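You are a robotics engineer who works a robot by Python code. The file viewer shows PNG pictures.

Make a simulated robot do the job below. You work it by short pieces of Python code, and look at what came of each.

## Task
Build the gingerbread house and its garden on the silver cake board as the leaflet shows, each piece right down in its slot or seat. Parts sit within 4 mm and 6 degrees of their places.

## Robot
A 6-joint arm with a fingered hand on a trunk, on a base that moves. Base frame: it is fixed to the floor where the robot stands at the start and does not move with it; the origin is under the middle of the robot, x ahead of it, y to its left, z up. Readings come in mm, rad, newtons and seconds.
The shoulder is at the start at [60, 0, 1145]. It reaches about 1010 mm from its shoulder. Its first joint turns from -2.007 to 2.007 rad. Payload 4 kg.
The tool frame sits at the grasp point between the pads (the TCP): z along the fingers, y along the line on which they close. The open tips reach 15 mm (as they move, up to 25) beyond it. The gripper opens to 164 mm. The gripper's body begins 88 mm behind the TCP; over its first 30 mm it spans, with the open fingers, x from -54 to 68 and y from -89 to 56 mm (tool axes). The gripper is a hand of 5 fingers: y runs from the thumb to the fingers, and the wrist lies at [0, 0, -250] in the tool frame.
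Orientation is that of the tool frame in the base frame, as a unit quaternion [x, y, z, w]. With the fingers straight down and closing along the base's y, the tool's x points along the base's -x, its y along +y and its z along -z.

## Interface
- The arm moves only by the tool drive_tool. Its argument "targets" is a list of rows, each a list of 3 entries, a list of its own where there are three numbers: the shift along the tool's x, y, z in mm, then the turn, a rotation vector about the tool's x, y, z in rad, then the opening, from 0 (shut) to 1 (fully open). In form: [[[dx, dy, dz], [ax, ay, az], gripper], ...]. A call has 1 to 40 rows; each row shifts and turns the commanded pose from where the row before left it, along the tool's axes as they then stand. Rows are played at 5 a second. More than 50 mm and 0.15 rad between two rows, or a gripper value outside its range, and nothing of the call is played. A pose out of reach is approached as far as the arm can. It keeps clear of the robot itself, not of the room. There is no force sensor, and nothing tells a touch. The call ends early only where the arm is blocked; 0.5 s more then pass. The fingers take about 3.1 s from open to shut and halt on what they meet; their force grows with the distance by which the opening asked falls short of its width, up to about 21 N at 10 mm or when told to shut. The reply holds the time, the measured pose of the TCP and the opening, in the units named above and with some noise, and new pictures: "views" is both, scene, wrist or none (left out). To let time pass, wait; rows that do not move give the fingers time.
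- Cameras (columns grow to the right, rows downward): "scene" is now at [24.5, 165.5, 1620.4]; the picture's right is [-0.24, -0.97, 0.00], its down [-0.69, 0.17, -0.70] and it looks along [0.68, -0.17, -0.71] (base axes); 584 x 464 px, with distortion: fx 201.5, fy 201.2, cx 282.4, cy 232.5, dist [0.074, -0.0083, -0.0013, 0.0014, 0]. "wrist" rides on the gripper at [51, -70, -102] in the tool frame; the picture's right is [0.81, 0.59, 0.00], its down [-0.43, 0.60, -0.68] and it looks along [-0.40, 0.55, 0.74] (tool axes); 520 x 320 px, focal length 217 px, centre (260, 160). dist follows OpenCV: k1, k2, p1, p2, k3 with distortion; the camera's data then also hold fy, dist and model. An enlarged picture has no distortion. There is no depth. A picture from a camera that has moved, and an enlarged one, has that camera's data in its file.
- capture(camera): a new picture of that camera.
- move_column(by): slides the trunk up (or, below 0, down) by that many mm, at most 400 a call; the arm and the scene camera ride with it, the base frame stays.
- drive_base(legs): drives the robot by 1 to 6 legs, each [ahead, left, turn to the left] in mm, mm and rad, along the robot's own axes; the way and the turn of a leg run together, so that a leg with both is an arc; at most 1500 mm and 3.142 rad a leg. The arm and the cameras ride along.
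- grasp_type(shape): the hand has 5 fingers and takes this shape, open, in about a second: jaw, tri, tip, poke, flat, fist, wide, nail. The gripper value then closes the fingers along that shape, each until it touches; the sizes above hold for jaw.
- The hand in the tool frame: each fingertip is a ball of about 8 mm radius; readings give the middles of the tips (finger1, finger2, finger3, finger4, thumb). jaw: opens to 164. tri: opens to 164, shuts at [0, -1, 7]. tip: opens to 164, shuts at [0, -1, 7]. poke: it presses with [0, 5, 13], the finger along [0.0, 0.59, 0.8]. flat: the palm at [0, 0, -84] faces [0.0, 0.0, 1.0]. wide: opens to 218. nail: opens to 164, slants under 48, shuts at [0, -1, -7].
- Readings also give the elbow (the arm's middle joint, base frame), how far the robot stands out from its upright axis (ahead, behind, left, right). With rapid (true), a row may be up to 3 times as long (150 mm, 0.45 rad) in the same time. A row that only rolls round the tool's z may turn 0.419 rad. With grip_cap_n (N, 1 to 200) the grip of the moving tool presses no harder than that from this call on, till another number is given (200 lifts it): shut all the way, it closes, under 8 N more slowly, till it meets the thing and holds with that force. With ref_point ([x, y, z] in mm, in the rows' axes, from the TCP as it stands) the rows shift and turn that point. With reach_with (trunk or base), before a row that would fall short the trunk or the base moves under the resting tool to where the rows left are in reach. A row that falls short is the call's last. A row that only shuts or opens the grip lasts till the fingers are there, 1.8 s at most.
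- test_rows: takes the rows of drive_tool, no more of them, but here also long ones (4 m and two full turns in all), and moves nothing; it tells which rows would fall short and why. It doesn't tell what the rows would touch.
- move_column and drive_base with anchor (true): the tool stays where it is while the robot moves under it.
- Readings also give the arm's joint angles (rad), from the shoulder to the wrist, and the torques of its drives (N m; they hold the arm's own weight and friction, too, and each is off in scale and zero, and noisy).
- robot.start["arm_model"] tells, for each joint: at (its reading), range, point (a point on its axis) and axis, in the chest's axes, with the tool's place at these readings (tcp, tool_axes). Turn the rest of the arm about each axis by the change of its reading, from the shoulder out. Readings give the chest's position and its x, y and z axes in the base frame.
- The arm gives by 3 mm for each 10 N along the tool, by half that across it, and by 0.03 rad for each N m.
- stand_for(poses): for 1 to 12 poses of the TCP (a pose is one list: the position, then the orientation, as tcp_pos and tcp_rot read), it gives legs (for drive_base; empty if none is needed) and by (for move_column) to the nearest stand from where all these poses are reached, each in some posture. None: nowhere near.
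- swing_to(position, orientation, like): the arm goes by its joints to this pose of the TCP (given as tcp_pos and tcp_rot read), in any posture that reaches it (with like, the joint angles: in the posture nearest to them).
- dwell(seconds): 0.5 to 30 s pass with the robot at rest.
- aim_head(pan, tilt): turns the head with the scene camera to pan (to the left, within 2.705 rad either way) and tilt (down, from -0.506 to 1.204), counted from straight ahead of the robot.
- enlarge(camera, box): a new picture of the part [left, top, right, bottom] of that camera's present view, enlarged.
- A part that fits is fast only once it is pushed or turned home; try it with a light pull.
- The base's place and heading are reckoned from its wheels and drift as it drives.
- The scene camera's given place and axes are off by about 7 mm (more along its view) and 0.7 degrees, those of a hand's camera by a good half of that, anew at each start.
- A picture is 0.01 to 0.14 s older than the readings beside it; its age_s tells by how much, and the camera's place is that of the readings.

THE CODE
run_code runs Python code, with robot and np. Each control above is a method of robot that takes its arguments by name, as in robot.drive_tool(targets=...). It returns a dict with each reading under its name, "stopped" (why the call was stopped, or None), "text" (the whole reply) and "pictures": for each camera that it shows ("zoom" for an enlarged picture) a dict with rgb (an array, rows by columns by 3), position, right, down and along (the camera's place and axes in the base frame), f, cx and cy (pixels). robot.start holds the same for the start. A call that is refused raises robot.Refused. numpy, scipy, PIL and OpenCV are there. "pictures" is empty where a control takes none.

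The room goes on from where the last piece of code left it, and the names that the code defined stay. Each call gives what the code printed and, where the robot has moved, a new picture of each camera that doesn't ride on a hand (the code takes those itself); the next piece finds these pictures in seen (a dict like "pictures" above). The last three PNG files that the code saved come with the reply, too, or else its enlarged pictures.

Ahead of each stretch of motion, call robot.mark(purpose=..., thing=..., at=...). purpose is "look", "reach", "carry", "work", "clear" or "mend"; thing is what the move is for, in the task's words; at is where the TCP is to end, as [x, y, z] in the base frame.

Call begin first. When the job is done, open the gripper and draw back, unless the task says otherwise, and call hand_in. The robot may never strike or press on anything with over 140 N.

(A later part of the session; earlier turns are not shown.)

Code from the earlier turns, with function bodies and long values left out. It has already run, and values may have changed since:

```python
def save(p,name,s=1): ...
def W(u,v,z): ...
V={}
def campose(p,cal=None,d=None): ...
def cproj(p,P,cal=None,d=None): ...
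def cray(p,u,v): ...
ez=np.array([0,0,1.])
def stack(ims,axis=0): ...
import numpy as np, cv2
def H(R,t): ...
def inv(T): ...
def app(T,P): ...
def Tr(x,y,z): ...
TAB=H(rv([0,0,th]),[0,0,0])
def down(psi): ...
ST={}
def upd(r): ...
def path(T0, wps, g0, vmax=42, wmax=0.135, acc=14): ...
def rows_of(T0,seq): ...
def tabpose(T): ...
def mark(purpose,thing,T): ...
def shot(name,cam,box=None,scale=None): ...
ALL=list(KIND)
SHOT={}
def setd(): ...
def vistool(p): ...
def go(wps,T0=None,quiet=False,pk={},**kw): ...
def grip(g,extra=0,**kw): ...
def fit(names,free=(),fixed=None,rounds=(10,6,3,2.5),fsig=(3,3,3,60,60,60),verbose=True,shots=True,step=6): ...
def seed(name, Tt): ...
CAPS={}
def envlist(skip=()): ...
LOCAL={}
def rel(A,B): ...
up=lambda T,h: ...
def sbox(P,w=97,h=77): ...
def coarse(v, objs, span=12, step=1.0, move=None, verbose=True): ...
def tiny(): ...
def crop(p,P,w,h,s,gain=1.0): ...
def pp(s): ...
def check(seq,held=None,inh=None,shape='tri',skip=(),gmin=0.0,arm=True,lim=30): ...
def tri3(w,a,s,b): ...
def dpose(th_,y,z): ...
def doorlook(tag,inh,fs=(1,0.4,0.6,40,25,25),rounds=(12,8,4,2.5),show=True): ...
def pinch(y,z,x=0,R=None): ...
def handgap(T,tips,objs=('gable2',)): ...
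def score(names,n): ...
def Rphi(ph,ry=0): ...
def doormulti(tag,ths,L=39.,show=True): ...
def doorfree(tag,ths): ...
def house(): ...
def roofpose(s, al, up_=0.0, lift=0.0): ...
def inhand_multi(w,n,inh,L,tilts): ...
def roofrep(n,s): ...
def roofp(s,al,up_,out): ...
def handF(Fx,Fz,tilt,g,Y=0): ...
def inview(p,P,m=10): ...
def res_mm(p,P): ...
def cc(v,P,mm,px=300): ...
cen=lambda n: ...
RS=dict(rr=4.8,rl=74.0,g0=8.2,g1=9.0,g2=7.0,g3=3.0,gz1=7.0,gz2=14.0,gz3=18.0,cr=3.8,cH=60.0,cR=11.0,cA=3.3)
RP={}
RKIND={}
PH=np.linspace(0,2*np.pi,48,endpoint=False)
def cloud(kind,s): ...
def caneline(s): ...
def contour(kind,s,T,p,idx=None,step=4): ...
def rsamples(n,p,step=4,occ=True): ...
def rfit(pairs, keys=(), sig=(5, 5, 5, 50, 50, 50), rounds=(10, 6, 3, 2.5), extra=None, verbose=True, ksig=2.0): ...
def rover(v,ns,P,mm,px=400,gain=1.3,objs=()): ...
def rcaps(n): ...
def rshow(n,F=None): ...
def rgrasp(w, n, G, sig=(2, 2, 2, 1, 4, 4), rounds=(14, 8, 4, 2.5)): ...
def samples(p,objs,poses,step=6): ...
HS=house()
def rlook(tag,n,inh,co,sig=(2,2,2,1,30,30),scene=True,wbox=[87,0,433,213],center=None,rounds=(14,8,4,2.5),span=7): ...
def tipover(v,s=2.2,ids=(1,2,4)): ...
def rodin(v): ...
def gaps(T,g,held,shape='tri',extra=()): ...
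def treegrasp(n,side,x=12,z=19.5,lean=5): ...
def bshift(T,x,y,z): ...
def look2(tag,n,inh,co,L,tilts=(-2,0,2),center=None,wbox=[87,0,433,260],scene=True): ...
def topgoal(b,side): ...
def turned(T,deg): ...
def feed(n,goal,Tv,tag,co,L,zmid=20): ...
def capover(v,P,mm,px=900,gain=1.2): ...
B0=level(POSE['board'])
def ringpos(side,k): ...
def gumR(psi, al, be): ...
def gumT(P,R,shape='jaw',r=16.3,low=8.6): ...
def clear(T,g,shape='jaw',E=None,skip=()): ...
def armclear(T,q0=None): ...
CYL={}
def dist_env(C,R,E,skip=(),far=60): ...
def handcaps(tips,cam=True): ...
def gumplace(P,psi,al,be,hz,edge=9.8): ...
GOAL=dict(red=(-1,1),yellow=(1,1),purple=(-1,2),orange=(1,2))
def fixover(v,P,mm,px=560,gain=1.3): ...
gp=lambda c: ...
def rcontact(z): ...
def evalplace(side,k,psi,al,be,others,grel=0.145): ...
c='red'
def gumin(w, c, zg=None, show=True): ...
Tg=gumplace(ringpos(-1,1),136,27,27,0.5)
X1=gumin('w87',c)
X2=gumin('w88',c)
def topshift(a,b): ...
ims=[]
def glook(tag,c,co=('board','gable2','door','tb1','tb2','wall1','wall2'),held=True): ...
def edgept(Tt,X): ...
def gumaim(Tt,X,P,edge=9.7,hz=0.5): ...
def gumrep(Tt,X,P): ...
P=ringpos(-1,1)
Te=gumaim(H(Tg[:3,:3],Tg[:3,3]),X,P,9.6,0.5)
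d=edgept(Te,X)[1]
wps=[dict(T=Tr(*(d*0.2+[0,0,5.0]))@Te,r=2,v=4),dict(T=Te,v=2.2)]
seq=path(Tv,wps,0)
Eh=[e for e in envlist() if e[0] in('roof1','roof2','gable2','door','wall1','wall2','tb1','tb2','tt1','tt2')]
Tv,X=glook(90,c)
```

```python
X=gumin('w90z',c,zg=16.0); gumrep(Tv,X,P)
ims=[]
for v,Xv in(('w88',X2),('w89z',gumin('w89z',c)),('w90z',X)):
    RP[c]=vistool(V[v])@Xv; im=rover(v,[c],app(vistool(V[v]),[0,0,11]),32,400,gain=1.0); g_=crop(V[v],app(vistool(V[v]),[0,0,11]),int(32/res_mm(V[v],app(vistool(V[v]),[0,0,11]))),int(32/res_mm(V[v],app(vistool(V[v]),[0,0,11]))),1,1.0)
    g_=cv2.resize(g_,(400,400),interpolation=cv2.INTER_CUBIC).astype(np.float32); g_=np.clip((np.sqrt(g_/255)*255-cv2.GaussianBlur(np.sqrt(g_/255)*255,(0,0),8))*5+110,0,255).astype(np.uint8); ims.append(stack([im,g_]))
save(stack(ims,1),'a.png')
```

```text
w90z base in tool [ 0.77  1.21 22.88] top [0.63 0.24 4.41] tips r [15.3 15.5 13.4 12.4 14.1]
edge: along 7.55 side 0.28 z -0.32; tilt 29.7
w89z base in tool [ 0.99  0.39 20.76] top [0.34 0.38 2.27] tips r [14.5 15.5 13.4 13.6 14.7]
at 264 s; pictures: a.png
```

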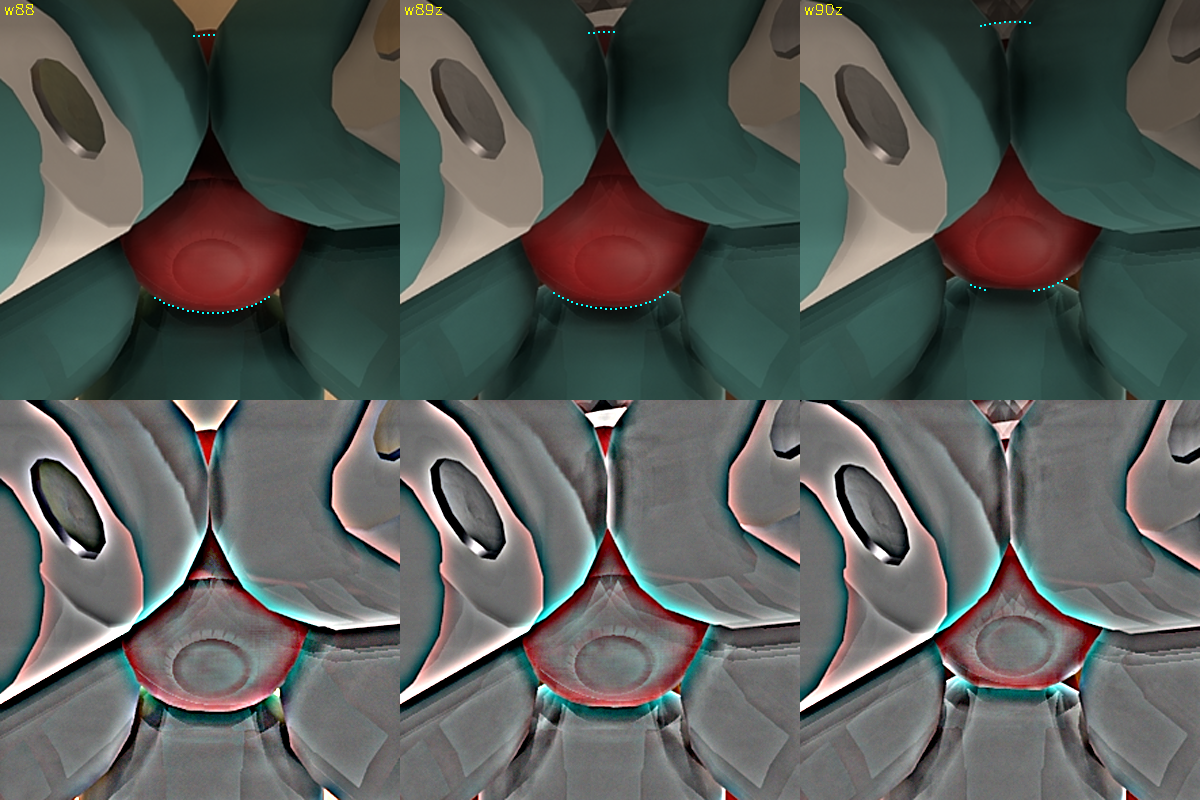

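```python
d=edgept(Te,X2)[1]
Tn=Tr(*(d*3.0+[0,0,1.0]))@Tv
go([dict(T=Tr(*(d*1.0+[0,0,1.4]))@Tv,r=0.5,v=2),dict(T=Tn,v=2)],T0=Tv); Tv0=Tv
Tv,_=glook(91,c,held=False); shot('w91z','wrist',[202,70,318,175],6); setd(); X=gumin('w91z',c,zg=16.0); gumrep(Tv,X,P)
m=Tv[:3,3]-Tv0[:3,3]; print('hand moved along %.2f side %.2f z %.2f'%(m@d,m@np.cross(ez,d),m[2]),'slip',topshift('w90z','w91z'))
def sharp(v,mm=32,px=400,z=11):
    Pz=app(vistool(V[v]),[0,0,z]); k=int(mm/res_mm(V[v],Pz)); a=cv2.resize(crop(V[v],Pz,k,k,1,1.0),(px,px),interpolation=cv2.INTER_CUBIC); g_=np.sqrt(a.astype(np.float32)/255)*255
    return stack([np.clip(a*1.5,0,255).astype(np.uint8),np.clip((g_-cv2.GaussianBlur(g_,(0,0),8))*5+110,0,255).astype(np.uint8)])
save(stack([sharp(v,40,450) for v in('w90z','w91z')],1),'a.png')
```

```text
t 265.0 2 rows; uvz [794.2  75.7 882.9] psi 69.50 z-axis [ 0.3   0.34 -0.89] err [ 0.3 -0.4  0.4  0.2 -2.  -0.9] open 12.1 chest z 1143.8
  coarse w91 [ 0.  0. -1.] score 0.0197, at zero 0.0102, next 0.0105
  w91 wall1:80/0.41 gable2:38/0.42 roof1:9/0.31 tb1:11/0.33 tt1:48/0.98 tb2:12/0.67 door:29/0.98 board:1010/0.38
  shot ('wrist', 265.0) [-0.3  1.1 -0.4  1.1  1.1 -0.6] sd [0.  0.  0.  0.3 0.2 0.1]
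vis-cmd [ 0.3 -0.6  0.  -0.1 -0.  -0.4] vis-read [-0.  -0.3 -0.4 -0.3  1.9  0.4] q [-0.34  0.54  0.    2.03  0.99  0.27 -1.76]
w91z base in tool [-0.07 -0.05 22.59] top [-0.01 -0.01  4.09] tips r [13.9 13.8 11.9 12.4 13. ]
edge: along 12.28 side 1.66 z 0.60; tilt 27.0
hand moved along 3.59 side -0.10 z 0.68 slip (0.36, 0.9)
at 265 s; pictures: scene, a.png
```

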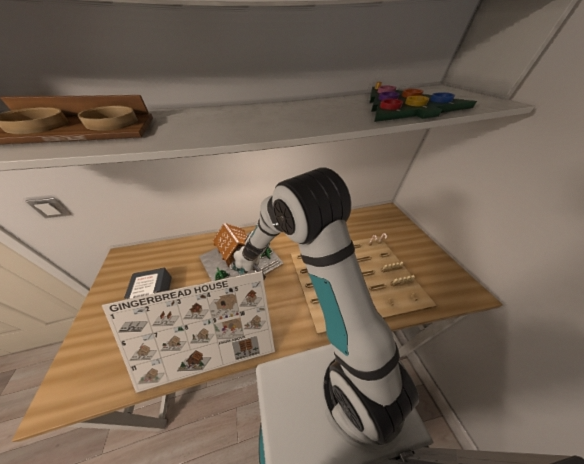

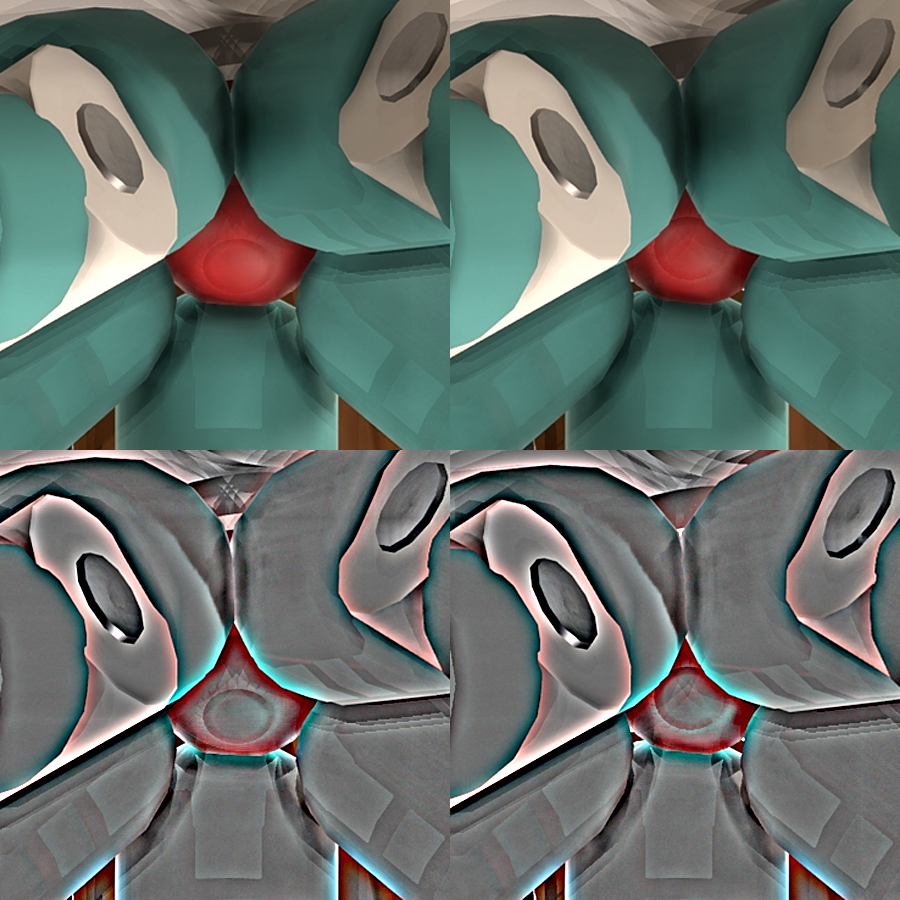

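```python
def topview(v,mm=12,px=420,cen=(0.3,0.3,3)):
    Pz=app(vistool(V[v]),cen); k=int(mm/res_mm(V[v],Pz)); u,w_=cproj(V[v],Pz)[0]; l,t=int(u-k/2),int(w_-k/2); a=V[v]['rgb'][t:t+k,l:l+k].astype(np.float32)
    g_=np.log(a[...,0]+8); g_=cv2.GaussianBlur(g_,(0,0),0.7)-cv2.GaussianBlur(g_,(0,0),3.0); im=cv2.resize(np.clip(g_*2200+128,0,255).astype(np.uint8),(px,px),interpolation=cv2.INTER_CUBIC)
    im=np.ascontiguousarray(np.repeat(im[...,None],3,2))
    for i in range(0,px,35): im[i,:6]=(255,255,0); im[:6,i]=(255,255,0)
    return im,(l,t,px/k)
TV={v:topview(v) for v in('w88','w90z','w91z')}; save(stack([TV[v][0] for v in TV],1),'a.png')
```

```text
at 265 s; pictures: a.png
```

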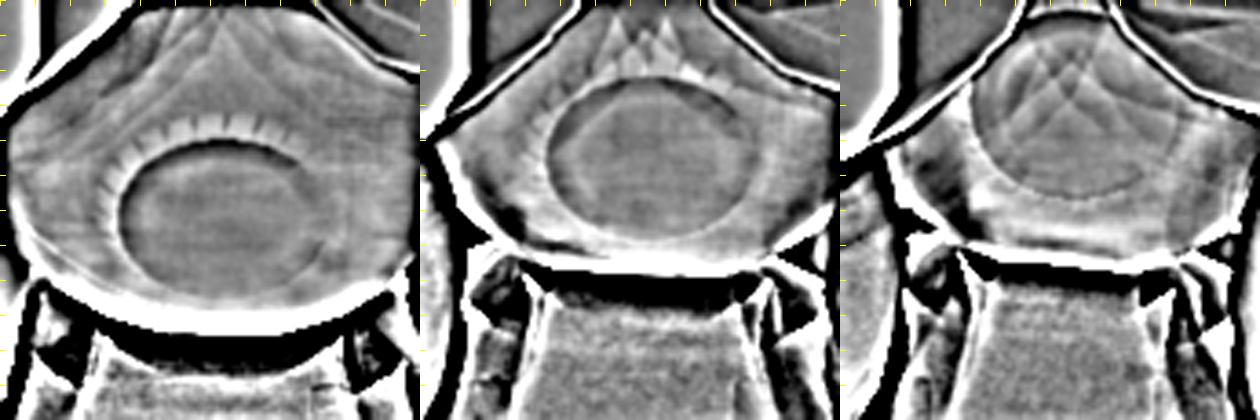

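```python
def topray(v,x,y):
    l,t,s=TV[v][1]; return cray(V[v],l+x/s,t+y/s)
o,r=topray('w88',225,221); Tt=vistool(V['w88']); ot,rt=app(inv(Tt),o),Tt[:3,:3].T@r
for zt in (1.2,1.8,2.4,3.0): print('w88 top at tool z',zt,(ot+rt*(zt-ot[2])/rt[2]).round(2))
s_=np.cross(ez,d)
for v,x,y,gam in(('w90z',234,158,27),('w91z',235,105,41),('w91z',235,105,37)):
    o,r=topray(v,x,y); Tt=vistool(V[v]); g_=np.radians(gam)
    for zt in (18.0,):
      for ze in(0,0.8,1.6):
        h=P[2]+ze+9.44*np.sin(g_)+zt*np.cos(g_); Q=o+r*(h-o[2])/r[2]; e=Q+d*(9.44*np.cos(g_)-zt*np.sin(g_)); dc=Q-(zt-9.6)*(d*np.sin(g_)+ez*np.cos(g_))
        print(v,gam,'edge z',ze,'along %.2f side %.2f'%((e-P)@d,(e-P)@s_),'dome centre in tool',app(inv(Tt),dc).round(2))
print('d in tool',(Tt[:3,:3].T@d).round(2),'tips',V['w90z']['tips'].mean(0).round(1),V['w91z']['tips'].mean(0).round(1),V['w88']['tips'].mean(0).round(1))
```

```text
w88 top at tool z 1.2 [ 1.29 -0.49  1.2 ]
w88 top at tool z 1.8 [ 1.   -0.07  1.8 ]
w88 top at tool z 2.4 [0.72 0.36 2.4 ]
w88 top at tool z 3.0 [0.43 0.78 3.  ]
w90z 27 edge z 0 along 9.36 side -0.60 dome centre in tool [ 1.69 -0.07 12.59]
w90z 27 edge z 0.8 along 11.10 side -1.06 dome centre in tool [ 2.39 -1.11 11.08]
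w90z 27 edge z 1.6 along 12.84 side -1.52 dome centre in tool [ 3.09 -2.15  9.56]
w91z 41 edge z 0 along 8.82 side -1.18 dome centre in tool [ 1.97  0.81 13.06]
w91z 41 edge z 0.8 along 10.51 side -1.62 dome centre in tool [ 2.64 -0.2  11.56]
w91z 41 edge z 1.6 along 12.20 side -2.06 dome centre in tool [ 3.32 -1.2  10.07]
w91z 37 edge z 0 along 10.80 side -1.33 dome centre in tool [ 2.36 -0.09 12.66]
w91z 37 edge z 0.8 along 12.49 side -1.77 dome centre in tool [ 3.03 -1.1  11.17]
w91z 37 edge z 1.6 along 14.18 side -2.22 dome centre in tool [ 3.7  -2.11  9.67]
d in tool [ 0.21 -0.87 -0.45] tips [1.  0.  6.6] [ 0.6 -0.1  6.5] [ 0.5 -0.2  7.1]
at 265 s; pictures: none, as the robot has not moved
```

```python
mark('clear','red gumdrop',ST['C']); grip(0.15)
Tv,_=glook(92,c,held=False); shot('w92z','wrist',[202,60,318,175],6); setd()
RP[c]=H(B0[:3,:3],P); rfit({c:['w92z']},sig=(1.5,1.5,0.5,60,60,1),rounds=(12,8,4,2.5)); print(rel(H(B0[:3,:3],P),RP[c]).round(1))
save(stack([rover('w92z',[c],P+[0,0,8],45,600,gain=1.6,objs=['board']),sharp('w92z',45,300,z=16)],1),'a.png')
```

```text
t 265.8 open 25.2 tips [[11.7, 16.2, 7.2], [-10.7, 16.1, 5.7], [-0.5, -20.7, 5.8]] 
  coarse w92 [ 0.  0. -1.] score 0.0194, at zero 0.0109, next 0.0107
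  w92 wall1:89/0.38 gable2:50/0.77 roof1:8/0.09 tt1:19/1.47 tb2:21/1.32 door:51/0.86 board:953/0.42
  shot ('wrist', 265.8) [-0.3  1.  -0.3  0.9  1.5 -0.4] sd [0.  0.  0.  0.3 0.3 0.1]
vis-cmd [ 0.2 -0.9  0.5  0.1  0.4 -0.2] vis-read [ 0.5  0.5  1.5 -0.   2.3  0.7] q [-0.34  0.54  0.    2.03  0.99  0.26 -1.76]
 red/w92z:79/0.52
  moved red [  -0.1   -0.6   -0.2 -147.9  -36.5   -0. ] sd [ 0.2  0.7  0.1 19.  13.   1.5]
[  -0.1   -0.6   -0.2 -147.9  -36.5   -0. ]
at 266 s; pictures: scene, a.png
```

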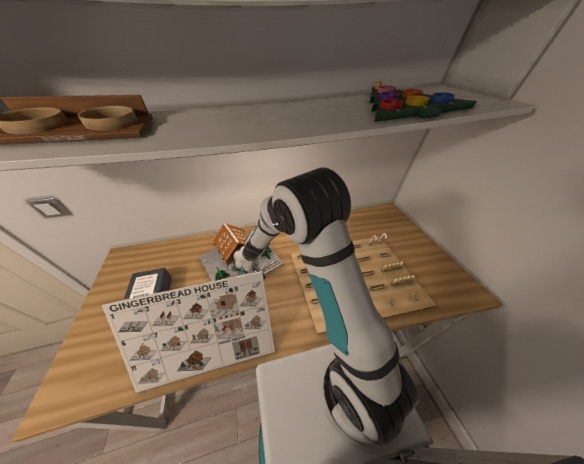

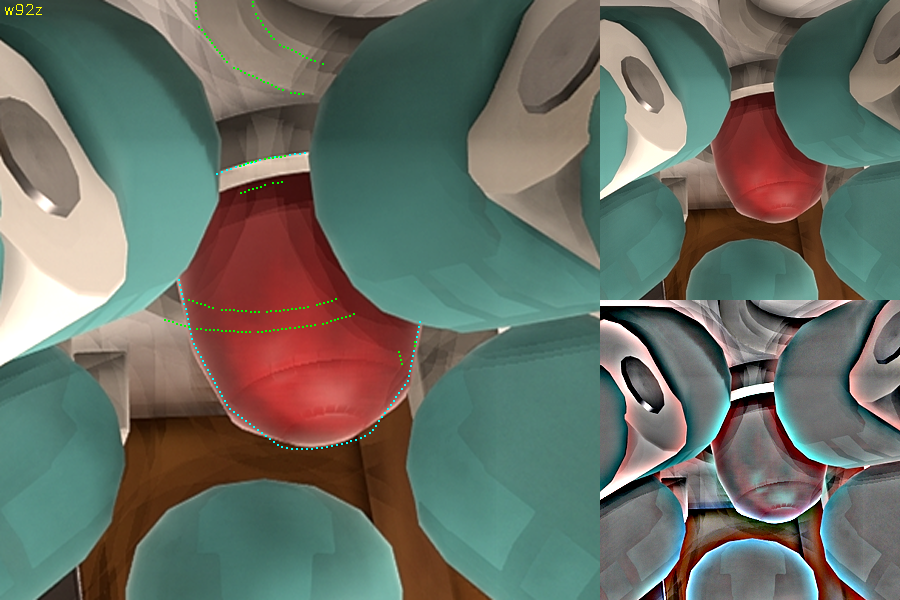

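```python
GZ=np.array([0,5,10,13,15,16.5,17.7,18.6]); 
for i,r_ in enumerate([9.44,9.1,8.65,7.8,6.8,5.5,3.8,1.5]): RS['p%d'%i]=r_
RS['pH']=18.9
_cloud0=globals().get('_cloud0',cloud)
def cloud(kind,s):
    if kind!='gum': return _cloud0(kind,s)
    return np.concatenate([np.c_[s['p%d'%i]*np.cos(PH),s['p%d'%i]*np.sin(PH),np.full(48,z*s['pH']/18.9)] for i,z in enumerate(GZ)]+[[[0,0,s['pH']]]])
_rs0=globals().get('_rs0',rsamples)
def rsamples(n,p,step=4,occ=True):
    S,idx=_rs0(n,p,step,occ)
    if RKIND[n]=='gum' and len(S) and np.linalg.norm(RP[n][:2,3]-B0[:2,3])<200 and RP[n][2,3]<B0[2,3]+3: S=S[S[:,8]>B0[2,3]+4.5]
    return S,idx
RKIND['red0']='gum'; RP['red0']=TAB@Tr(622.2,-386.1,849.9)
for v in('w69','w76','w44','w22','w40','w12'): fit([v],fixed=['rack_'],rounds=(3,2.5),verbose=False)
rfit({'red0':['w12','w69','w76','w84','s50r'],'orange':['w22','s50g'],'purple':['w44'],'yellow':['w40','w69']},keys=['p%d'%i for i in range(8)]+['pH'],sig=(1,1,0.1,1,1,1),rounds=(5,3,2.5,2.5),ksig=0.5)
RP[c]=H(B0[:3,:3],P); rfit({c:['w92z']},sig=(1.5,1.5,0.2,2,2,1),rounds=(8,4,2.5)); print(rel(H(B0[:3,:3],P),RP[c]).round(1))
o=campose(V['w92z'])[1]; e=o-(P+[0,0,18]); print('expected aspect',e[2]/np.linalg.norm(e))
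Pt=app(inv(Tv),P+[0,0,15]); im,(l,t,s)=topview('w92z',20,700,cen=Pt)
for rr_,z_ in((3.05,18.0),(7.6,13.2)):
    for a_,b_ in (cproj(V['w92z'],app(RP[c],np.c_[rr_*np.cos(PH),rr_*np.sin(PH),np.full(48,z_)]))-[l,t])*s: cv2.circle(im,(int(a_),int(b_)),1,(255,255,0),-1)
save(stack([rover('w92z',[c],P+[0,0,10],32,560,gain=1.6),im],1),'a.png')
```

```text
red0/w12:72/0.28 red0/w69:47/0.39 red0/w76:61/0.47 red0/w84:31/1.02 red0/s50r:40/0.25 orange/w22:68/0.27 orange/s50g:40/0.20 purple/w44:69/0.17 yellow/w40:68/0.32 yellow/w69:51/0.43
  moved red0 [-0.2  0.3  0.1  0.1 -0.   0. ] sd [0.1 0.  0.1 1.  1.  1. ]
  moved orange [-0.2  0.1 -0.   0.   0.   0. ] sd [0.1 0.1 0.1 1.  1.  1. ]
  moved purple [ 0.2  0.1  0.   0.   0.  -0. ] sd [0.1 0.1 0.1 1.  1.  1. ]
  moved yellow [-0.1 -0.1  0.1  0.   0.  -0. ] sd [0.1 0.1 0.1 1.  1.  1. ]
   {'p0': (np.float64(9.33), np.float64(0.04)), 'p1': (np.float64(9.11), np.float64(0.06)), 'p2': (np.float64(8.71), np.float64(0.05)), 'p3': (np.float64(7.74), np.float64(0.11)), 'p4': (np.float64(6.89), np.float64(0.16)), 'p5': (np.float64(5.61), np.float64(0.26)), 'p6': (np.float64(3.8), np.float64(0.5)), 'p7': (np.float64(1.5), np.float64(0.5)), 'pH': (np.float64(19.17), np.float64(0.3))}
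 red/w92z:67/0.55
  moved red [-0.4  0.9 -0.  -0.   0.1 -0. ] sd [0.1 0.4 0.2 2.  2.  1. ]
[-0.4  0.9 -0.  -0.   0.1 -0. ]
expected aspect 0.38886425131773067
at 266 s; pictures: a.png
```

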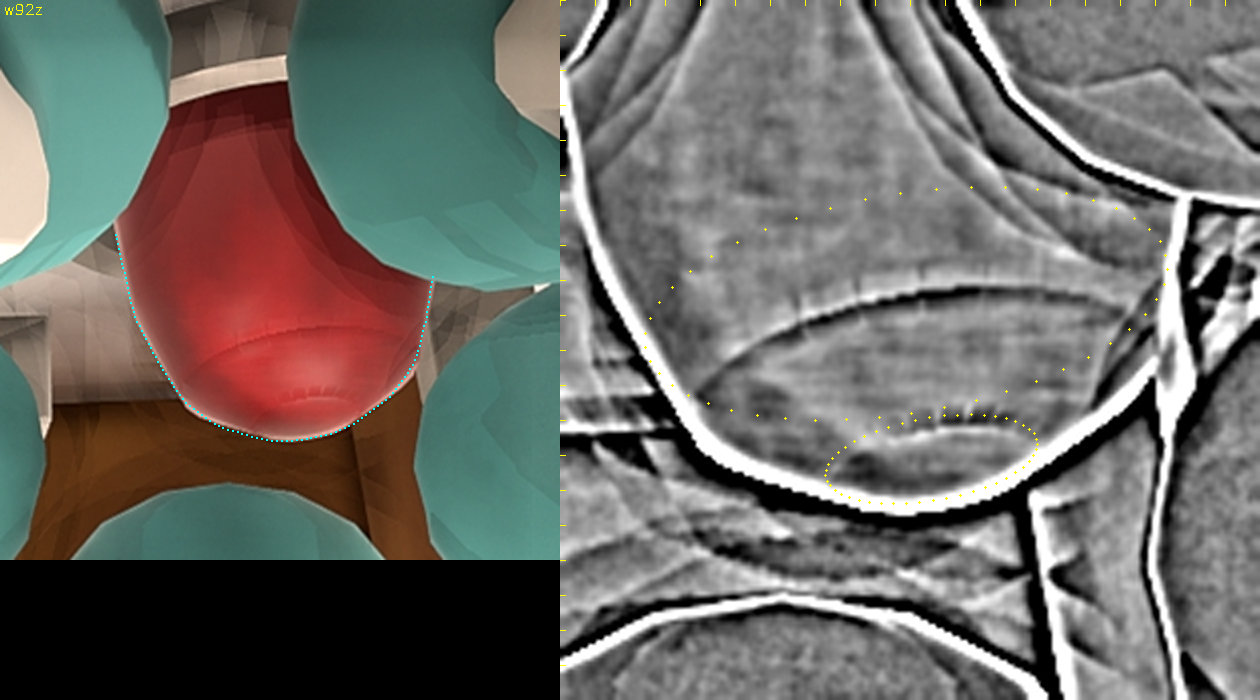

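```python
def gcaps(c):
    LOCAL[c]=[(np.array([0,0,8.]),np.array([0,0,10.]),8.9)]; CAPS[c]=[(app(RP[c],a),app(RP[c],b),r) for a,b,r in LOCAL[c]]
for k in GOAL: gcaps(k)
c='yellow'; Pg=RP[c][:3,3].copy()
Ty=gumplace(ringpos(1,1),116,27,-27,0.5); print(tabpose(Ty))
G=H(down(36),Pg+W(1.0,0,15.5+6.5)); Hv=up(G,11)
wps=[dict(T=bshift(Tv,3,-6,9),r=5,v=10),dict(T=bshift(Tv,38,-58,42),r=30,g=0.17,v=30),dict(T=H(gumR(120,8,30),app(B0,[170,-205,75])),r=70),dict(T=up(Hv,28),r=20),dict(T=Hv,g=0.16,v=12)]
seq=path(Tv,wps,ST['g']); check(seq,shape='jaw',lim=35)
Erk=[e for e in envlist() if e[0]=='rack_']
for o,zg,g in((1,15.5,0.118),(1,16.5,0.118),(6,15.5,0.118),(5,12.6,0.118),(4,12.6,0.118),(5,12.6,0.1)):
    print(o,zg,g,clear(H(down(36),Pg+W(o,0,zg+6.5)),g,E=Erk,skip=[c]))
```

```text
uvz [815.3  28.6 880.6] psi 50.72 z-axis [ 0.45 -0.04 -0.89]
hand 15 rows: f1mid/sockL 6@0, f1tip/sockL 9@1, thtip/sockR 14@2, thtip/yellow 16@13, f1tip/rack_ 8@14
arm 15 rows: leaflet 56@1
joint 15 rows: 
1 15.5 0.118 (np.float64(0.905246406668736), 'f1tip/rack_')
1 16.5 0.118 (np.float64(1.6665877972499104), 'f1tip/rack_')
6 15.5 0.118 (np.float64(4.239231499512616), 'f1tip/rack_')
5 12.6 0.118 (np.float64(1.3535967220301366), 'f1tip/rack_')
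4 12.6 0.118 (np.float64(0.8267627600298013), 'f1tip/rack_')
5 12.6 0.1 (np.float64(2.0988434318818925), 'thtip/rack_')
at 266 s; pictures: none, as the robot has not moved
```

```python
mark('reach','yellow gumdrop',G); go(wps,T0=Tv)
def ghover(tag,c):
    w='w%s'%tag; shot(w,'wrist',[60,0,460,240],3); SHOT[('wrist',V[w]['pose'])]=np.zeros(6); setd(); coarse(w,['rack_'],span=6); fit([w],rounds=(6,4,2.5)); Tv=vistool(V[w]); print('vis-cmd',rel(ST['C'],Tv).round(1))
    rfit({c:[w]},sig=(2,2,0.1,1,1,1),rounds=(6,4,2.5)); rshow(c); gcaps(c); print('drop in tool',app(inv(Tv),RP[c][:3,3]).round(1)); return Tv
Tv=ghover(93,c)
shot('s93','scene',sbox(app(HS,[0,-90,30])),6); fit(['s93'],verbose=False)
save(rover('w93',[c],app(Tv,[0,0,20]),200,900,objs=['rack_']),'a.png'); save(rover('s93',['red'],app(HS,[0,-100,10]),130,700,gain=1.0),'b.png')
```

```text
t 269.2 15 rows; uvz [ 683.1 -240.1  880.9] psi 36.19 z-axis [ 0. -0. -1.] err [-0.3 -0.5  2.1 -1.4 -3.7 -3.4] open 27.6 chest z 1144.6
  coarse w93 [-1.  0. -1.] score 0.0227, at zero 0.0115, next 0.0202
  w93 board:60/0.27 rack_:993/0.39
  shot ('wrist', 269.2) [-0.1  0.9  1.  -1.6  0.3  0.2] sd [0.1 0.1 0.  0.3 0.4 0.1]
vis-cmd [-0.8  1.4  1.6 -5.1 -3.9 -1.3]
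 yellow/w93:35/0.77
  moved yellow [ 0.  -0.2 -0.  -0.  -0.1 -0. ] sd [0.1 0.1 0.1 1.  1.  1. ]
yellow [ 682.34 -239.7   850.02] yaw,rx,ry [-0.  0. -0.]
drop in tool [ 1.4 -2.4 31.4]
at 269 s; pictures: scene, a.png, b.png
```

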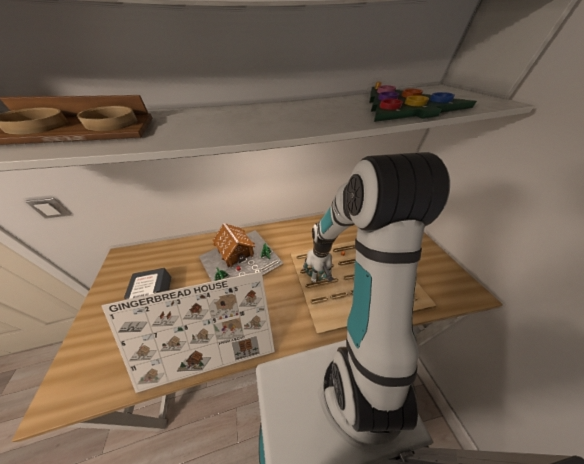

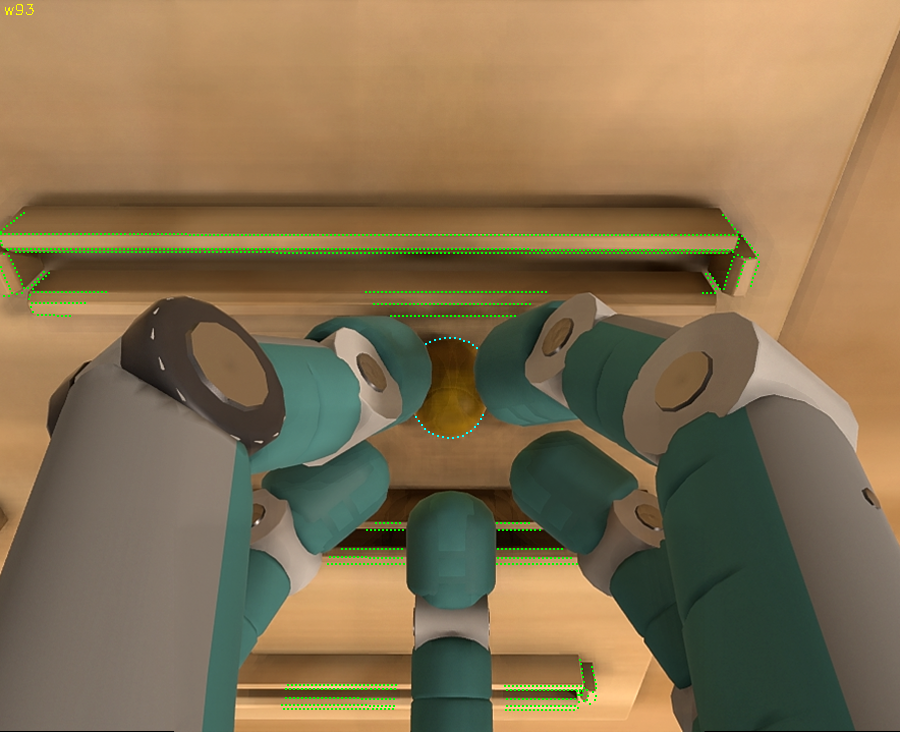

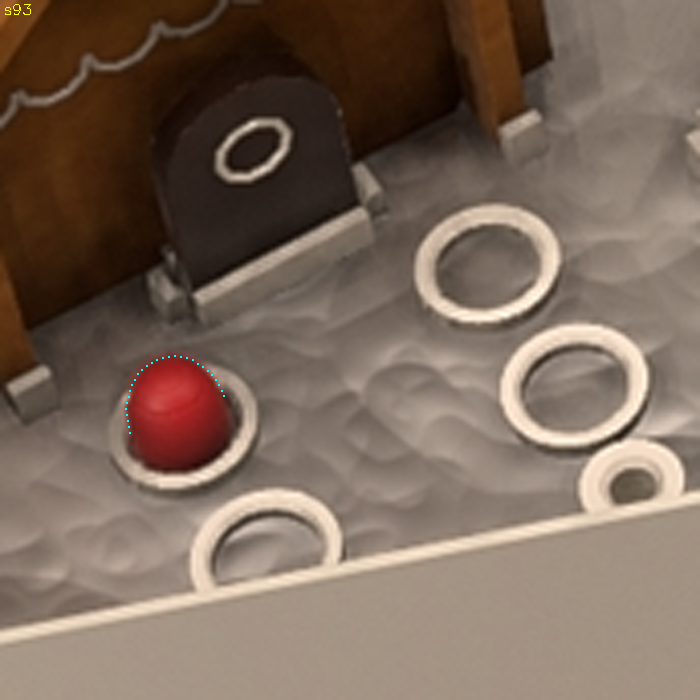

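```python
def gpos(psi,Pg,o,zg): return H(down(psi),Pg+W(o,0,zg+6.5))
Pg=RP[c][:3,3].copy(); ZG=12.6
wps=[dict(T=gpos(36,Pg,1,20),g=0.125,r=2,v=5),dict(T=gpos(36,Pg,1.5,16.3),g=0.12,r=1.5,v=3),dict(T=gpos(36,Pg,6.5,15.6),r=1,v=3),dict(T=gpos(36,Pg,5.2,ZG),g=0.122,v=2.5)]
go(wps,T0=Tv); G=ST['C'].copy()
shot('w94','wrist',[60,0,460,240],3); seed('w94',G); fit(['w94'],rounds=(8,5,3,2.5)); Tv=vistool(V['w94']); print('vis-G',rel(G,Tv).round(1),'tips r',np.hypot(*ST['tips'][:,:2].T).round(1))
shot('w94z','wrist',[202,70,318,175],6); setd(); RP[c]=Tr(*W(5,0,0))@RP[c]; rfit({c:['w94z']},sig=(2,2,0.1,1,1,1),rounds=(16,10,6,3)); rshow(c); print('drop in tool',app(inv(Tv),RP[c][:3,3]).round(1))
save(rover('w94z',[c],app(Tv,[0,0,10]),50,600,gain=1.5,objs=['rack_']),'a.png')
```

```text
t 270.7 6 rows; uvz [ 685.7 -241.8  871.1] psi 36.19 z-axis [ 0. -0. -1.] err [-0.6 -2.8 -2.  -3.3 -3.  -3.4] open 21.4 chest z 1144.6
  w94 board:64/0.79 rack_:970/0.50
  shot ('wrist', 270.7) [ 0.4  0.4  1.   0.2  1.6 -0.9] sd [0.1 0.1 0.  0.3 0.4 0.1]
vis-G [-0.5 -1.1 -1.4 -5.8 -4.7 -1.5] tips r [17.  17.4 18.3 17.8 18.3]
 yellow/w94z:23/0.42
  moved yellow [-0.1 -0.2  0.  -0.  -0.  -0. ] sd [0.1 0.1 0.1 1.  1.  1. ]
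yellow [ 687.25 -239.95  850.02] yaw,rx,ry [-0.  0. -0.]
drop in tool [ 0.6  0.6 20.5]
at 271 s; pictures: scene, a.png
```

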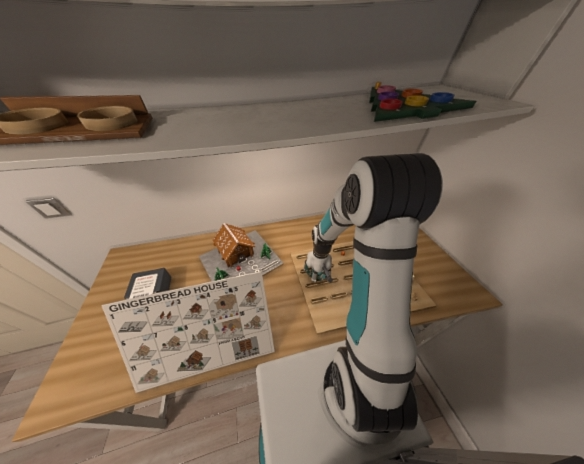

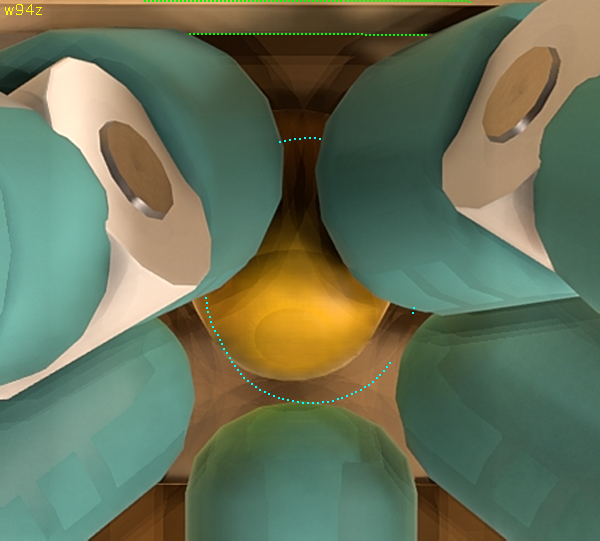

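```python
RP[c]=Tr(*W(-2.4,0.4,0))@RP[c]; rfit({c:['w94z']},sig=(2,2,0.1,1,1,1),rounds=(6,4,3)); rshow(c); print('drop in tool',app(inv(Tv),RP[c][:3,3]).round(1), clear(Tv,0.125,E=Erk,skip=[c]))
G=gpos(36,Pg,5.0,ZG); G[:3,:3]=Tv[:3,:3]
r=upd(robot.drive_tool(targets=rows_of(Tv,[(G,0.122),(G,0)]),grip_cap_n=2)); ST['g']=0; ST['C']=G.copy(); print(r['time'],r['opening'])
shot('w95','wrist',[60,0,460,240],3); seed('w95',G); fit(['w95'],rounds=(8,5,3,2.5)); Tv=vistool(V['w95']); print('vis-G',rel(G,Tv).round(1))
shot('w95z','wrist',[202,70,318,175],6); setd(); X0=gumin('w95z',c,zg=Tv[2,3]-850-6.5)
RP[c]=Tv@X0; rshow(c)
save(stack([rover('w95z',[c],app(Tv,[0,0,10]),40,420,gain=1.5),topview('w95z')[0]],1),'a.png')
```

```text
yellow/w94z:63/0.94
  moved yellow [-0.3 -1.8  0.   0.   0.1  0. ] sd [0.1 0.  0.1 1.  1.  1. ]
yellow [ 684.58 -241.37  850.04] yaw,rx,ry [0. 0. 0.]
drop in tool [ 1.  -2.4 20.5] (np.float64(1.8185295323254138), 'thtip/rack_')
271.8 11.0
  w95 board:76/0.27 rack_:1028/0.49
  shot ('wrist', 271.8) [-0.1 -0.5  1.  -2.8  0.6  0.5] sd [0.1 0.1 0.  0.4 0.3 0.1]
vis-G [-0.2  0.8  0.1  4.9  4.9 -1.1]
w95z base in tool [ 0.75 -0.85 18.69] top [0.18 0.26 0.23] tips r [14.4 14.2 13.4 15.1 14.8]
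yellow [ 687.01 -239.27  850.38] yaw,rx,ry [-53.8   -3.39   1.75]
at 272 s; pictures: scene, a.png
```

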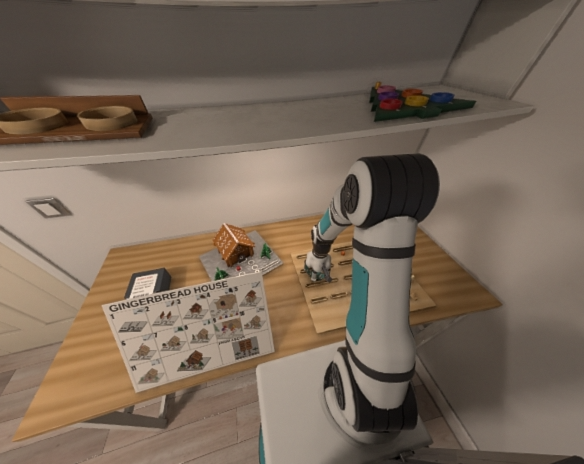

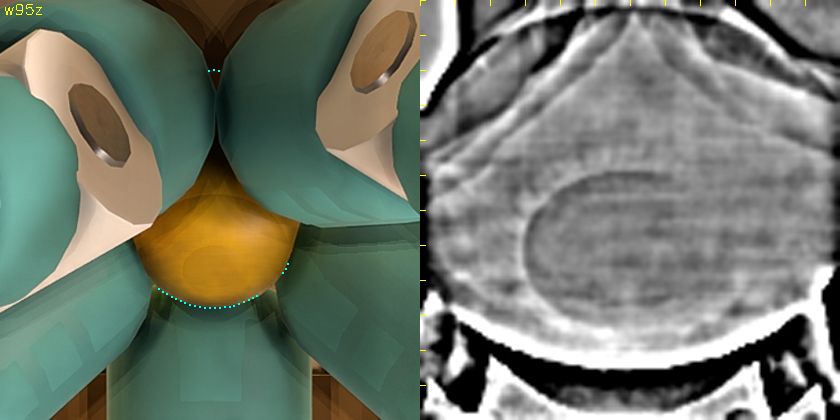

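```python
P=ringpos(1,1); Tg=gumaim(gumplace(P,116,27,-27,0.5),X0,P,9.8,1.3)
mark('carry','yellow gumdrop',Tg); go([dict(T=up(ST['C'],27),v=8)])
shot('w96z','wrist',[202,70,318,175],6); seed('w96z',ST['C']); X1=gumin('w96z',c); sl=topshift('w95z','w96z'); print('slip',sl)
CAPS.pop(c,None)
wps=[dict(T=H(gumR(110,8,0),app(B0,[190,-205,68])),r=60,v=35),dict(T=H(Tg[:3,:3],app(B0,[25,-172,60])),r=30,v=35),dict(T=bshift(Tg,-4,-9,12),v=16)]
seq=path(ST['C'],wps,0.1); seq=[(T,0.09) for T,g in seq]; check(seq,held=c,inh=X1,shape='jaw',lim=35)
```

```text
t 273.1 4 rows; uvz [ 686.3 -239.3  895.8] psi 36.09 z-axis [-0. -0. -1.] err [ 0.9 -0.6  0.3 10.3  5.2 -0.1] open 11.7 chest z 1144.6
w96z base in tool [ 0.47 -0.6  18.96] top [0.17 0.27 0.48] tips r [14.4 13.1 13.3 15.1 14.8]
slip (-0.18, 0.9)
hand 15 rows: f3tip/rack_ 25@0, f4tip/rack_ 30@1, wrist/leaflet 11@9, f1tip/sockR 14@11, thtip/sockR 12@12, thmid/sockR 11@13, f3prox/roof2 7@14
arm 15 rows: leaflet 12@10
joint 15 rows: 
part 15 rows: rack_ 25@1, sockR 16@11, ringR2 16@13, ringR1 12@14
at 273 s; pictures: scene, 1308_zoom.png, 1309_zoom.png, 1310_zoom.png
```

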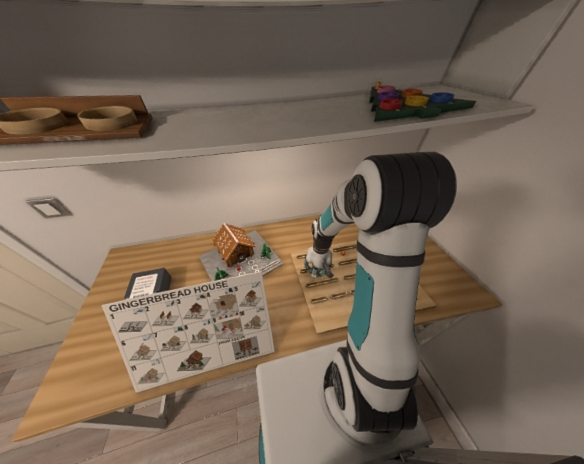

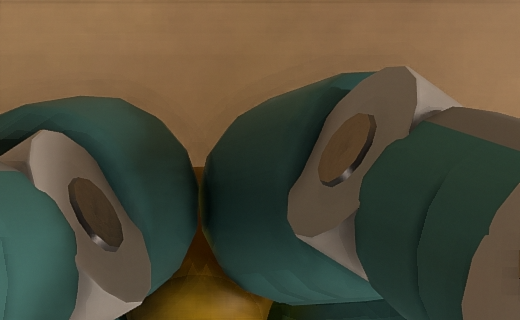

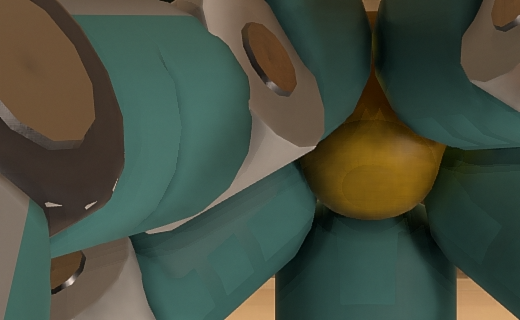

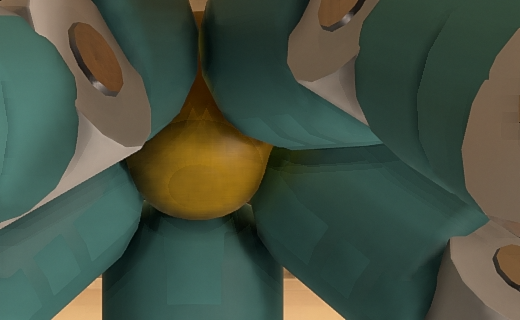

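```python
Tg=gumaim(gumplace(P,116,27,-27,0.5),X1,P,9.8,1.3)
wps=[dict(T=H(gumR(108,5,0),app(B0,[190,-200,68])),r=60,v=35),dict(T=H(gumR(113,16,-20),app(B0,[35,-168,64])),r=30,v=35),dict(T=H(gumR(116,26,-27),bshift(Tg,-8,-27,26)[:3,3]),r=12,v=28),dict(T=bshift(Tg,-4,-10,11),v=14)]
seq=path(ST['C'],wps,0.1); seq=[(T,0.09) for T,g in seq]; check(seq,held=c,inh=X1,shape='jaw',lim=35); tiny()
```

```text
hand 14 rows: f3tip/rack_ 25@0, f4tip/rack_ 29@1, f1tip/sockR 20@10, f3prox/roof2 8@13
arm 14 rows: leaflet 36@12
joint 14 rows: 
part 14 rows: rack_ 24@1, sockR 21@10, ringR2 17@12, ringR1 11@13
at 273 s; pictures: a.png
```

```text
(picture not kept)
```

```python
go(wps)
Tv,X=glook(97,c); print('tool vs goal (board axes)',(B0[:3,:3].T@(Tv[:3,3]-Tg[:3,3])).round(1),rel(Tg,Tv)[3:].round(0),'slip',topshift('w96z','w97z'))
save(rover('w97',[c],app(Tv,[0,0,20]),240,1000,gain=1.1,objs=ALL),'a.png'); save(stack([topview(v)[0] for v in('w96z','w97z')],1),'b.png')
```

```text
t 276.2 14 rows; uvz [804.9  28.4 890.6] psi 50.66 z-axis [ 0.45 -0.04 -0.89] err [ 0.5 -1.1  0.5  4.3  5.2 -0.7] open 11.8 chest z 1145.4
  coarse w97 [-1.  1. -1.] score 0.0223, at zero 0.0079, next 0.0132
  w97 wall2:62/0.33 gable2:23/0.35 roof2:7/1.02 tb1:31/0.64 tb2:16/0.22 tt2:78/0.88 door:34/0.73 board:1050/0.40
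  shot ('wrist', 276.2) [-1.5  1.2  0.1  3.1 -0.6  0.3] sd [0.  0.  0.  0.3 0.3 0.1]
vis-cmd [ 0.5 -0.5  0.5  3.9  5.8 -2. ] vis-read [-0.   0.7 -0.1 -0.4  0.6 -1.2] q [-0.46  0.52  0.    2.05 -0.95  0.3   0.51]
w97z base in tool [ 0.94 -0.34 18.94] top [ 0.03 -0.03  0.47] tips r [14.4 14.8 13.9 15.1 14.8]
tool vs goal (board axes) [ -4.1 -10.4  10.3] [ 4.  6. -2.] slip (-0.45, 0.86)
at 276 s; pictures: scene, a.png, b.png
```

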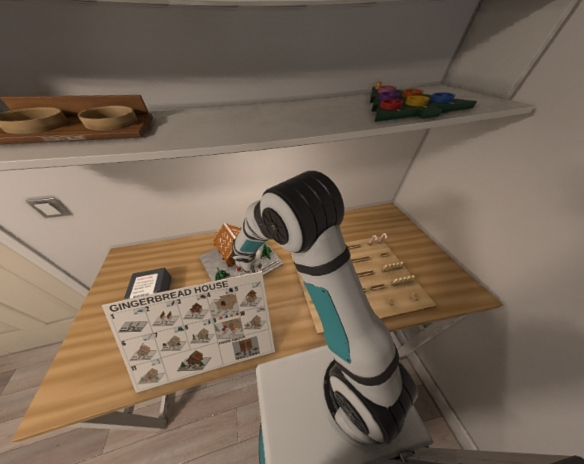

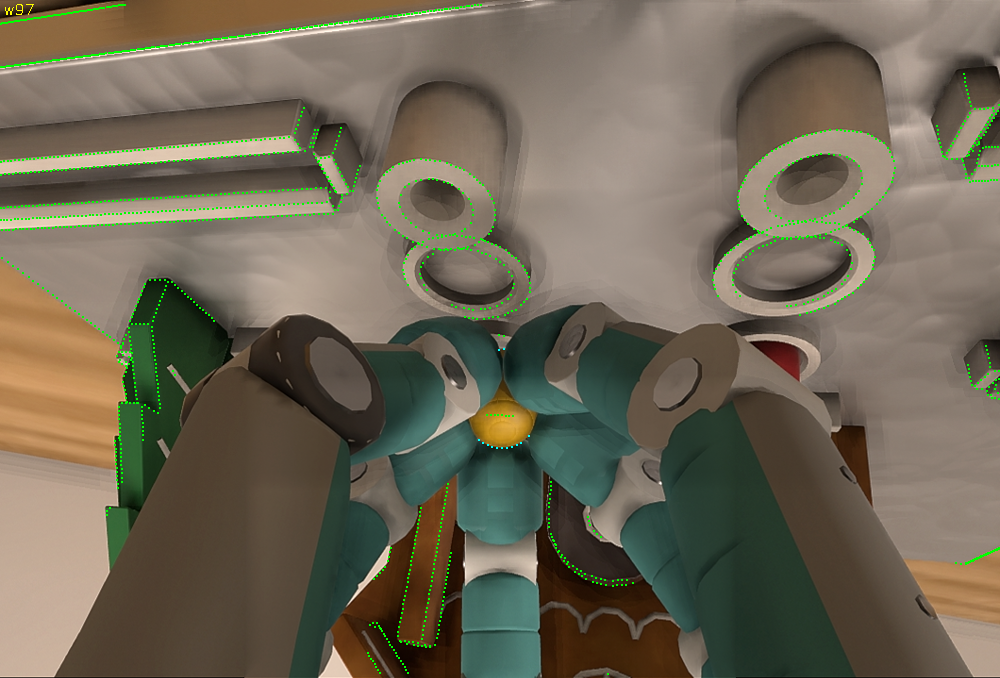

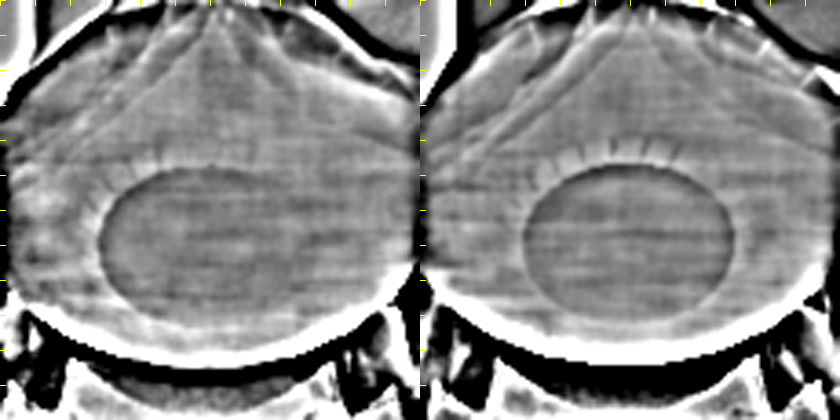

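```python
Te=gumaim(Tg,X,P,9.7,1.1); d=edgept(Te,X)[1]
wps=[dict(T=Tr(*(d*0.3+[0,0,6.5]))@Te,r=2,v=4.5),dict(T=Te,v=2.5)]
seq=path(Tv,wps,0); SK=[k for k in CAPS]
print([(round(float(clear(T,0.09,E=Eh,skip=SK+list(CYL))[0]),1),round(float(clear(T,0.09,E=[],skip=SK)[0]),1)) for T,g in seq])
go(wps,T0=Tv)
Tv,X=glook(98,c); gumrep(Tv,X,P); print(clear(Tv,0.14,E=Eh,skip=list(CAPS)+list(CYL)))
save(stack([topview(v)[0] for v in('w97z','w98z')]+[rover('w98z',[c],app(Tv,[0,0,14]),45,420,gain=1.5,objs=['board'])],1),'a.png')
```

```text
[(6.4, 9.2), (4.0, 8.4), (2.3, 6.5), (2.7, 4.5), (3.7, 2.6), (4.7, 0.7)]
t 277.7 6 rows; uvz [816.6  28.5 880.1] psi 50.66 z-axis [ 0.45 -0.04 -0.89] err [ 0.5  0.1  0.2  4.3  5.2 -0.7] open 11.8 chest z 1145.4
  coarse w98 [0. 2. 0.] score 0.0190, at zero 0.0051, next 0.0134
  w98 wall2:74/0.26 gable2:27/0.39 tb2:8/0.14 tt2:90/0.94 door:39/0.94 board:899/0.36
  shot ('wrist', 277.7) [-1.5 -0.1 -0.5  1.7 -1.4 -0.4] sd [0.  0.  0.  0.3 0.3 0.1]
vis-cmd [-0.1 -0.4 -0.6  3.1  5.6 -1.5] vis-read [-0.6 -0.5 -0.7 -1.2  0.3 -0.7] q [-0.44  0.56  0.    2.01 -0.96  0.28  0.52]
w98z base in tool [ 0.08  0.34 19.32] top [0.37 0.04 0.82] tips r [14.4 14.8 13.9 15.1 14.8]
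edge: along 8.83 side 0.40 z 1.08; tilt 27.9
(np.float64(2.9543004739729337), 'f3prox/roof2')
at 278 s; pictures: scene, a.png
```

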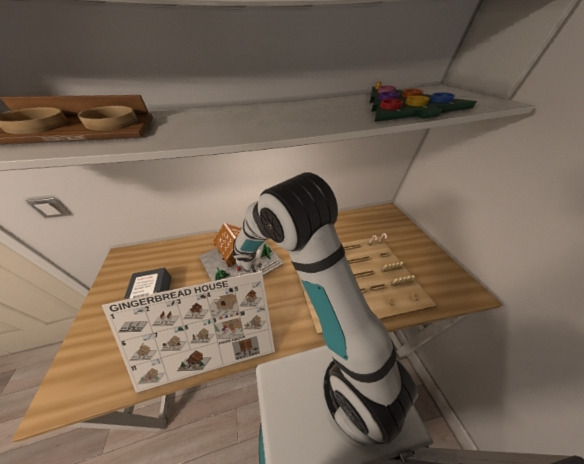

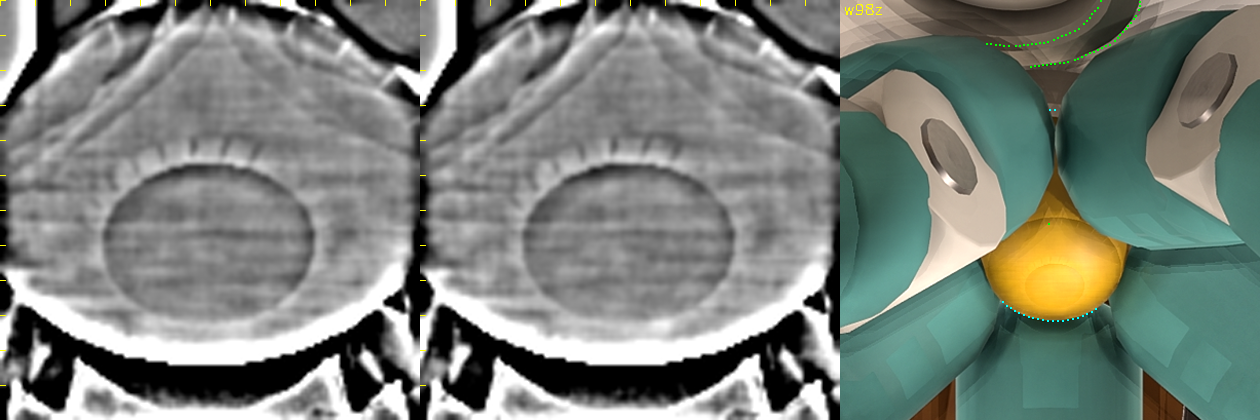

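```python
gumrep(Tv,gumin('w97z',c),P)
mark('clear','yellow gumdrop',ST['C']); grip(0.14)
def gseat(tag,c,P):
    Tv,_=glook(tag,c,held=False); w='w%sz'%tag; shot(w,'wrist',[202,60,318,175],6); setd()
    RP[c]=H(B0[:3,:3],P); rfit({c:[w]},sig=(1.5,1.5,0.2,2,2,1),rounds=(12,8,4,2.5)); print(rel(H(B0[:3,:3],P),RP[c]).round(1)); gcaps(c)
    Pt=app(inv(Tv),P+[0,0,15]); im,(l,t,s)=topview(w,20,560,cen=Pt)
    for rr_,z_ in((3.05,18.25),(6.7,15.7)):
        for a_,b_ in (cproj(V[w],app(RP[c],np.c_[rr_*np.cos(PH),rr_*np.sin(PH),np.full(48,z_)]))-[l,t])*s: cv2.circle(im,(int(a_),int(b_)),1,(255,255,0),-1)
    save(stack([rover(w,[c],P+[0,0,10],36,560,gain=1.4),im],1),'a.png'); return Tv
Tv=gseat(99,c,P)
```

```text
w97z base in tool [ 0.94 -0.34 18.94] top [ 0.03 -0.03  0.47] tips r [14.4 14.8 13.9 15.1 14.8]
edge: along 10.29 side 0.36 z 1.53; tilt 23.8
t 279.0 open 23.1 tips [[10.4, 15.9, 7.1], [-11.6, 14.8, 6.9], [0.2, -18.8, 5.4]] 
  coarse w99 [ 0.  1. -2.] score 0.0187, at zero 0.0082, next 0.0133
  w99 wall2:85/0.30 gable2:34/0.21 tb2:7/0.07 tt2:49/0.86 door:47/0.91 board:863/0.37
  shot ('wrist', 279.0) [-0.9  1.5 -0.6  1.  -0.9 -2.3] sd [0.  0.  0.  0.3 0.3 0.2]
vis-cmd [-0.1 -0.1 -0.7  2.5  5.2 -2.2] vis-read [-0.5  2.1 -0.5 -1.8 -0.1 -1.4] q [-0.44  0.56  0.    2.01 -0.96  0.28  0.51]
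 yellow/w99z:60/0.62
  moved yellow [ 0.6  0.5  0.  -0.  -0.1 -0. ] sd [0.1 0.4 0.2 2.  2.  1. ]
[ 0.6  0.5  0.  -0.  -0.1 -0. ]
at 279 s; pictures: scene, a.png
```

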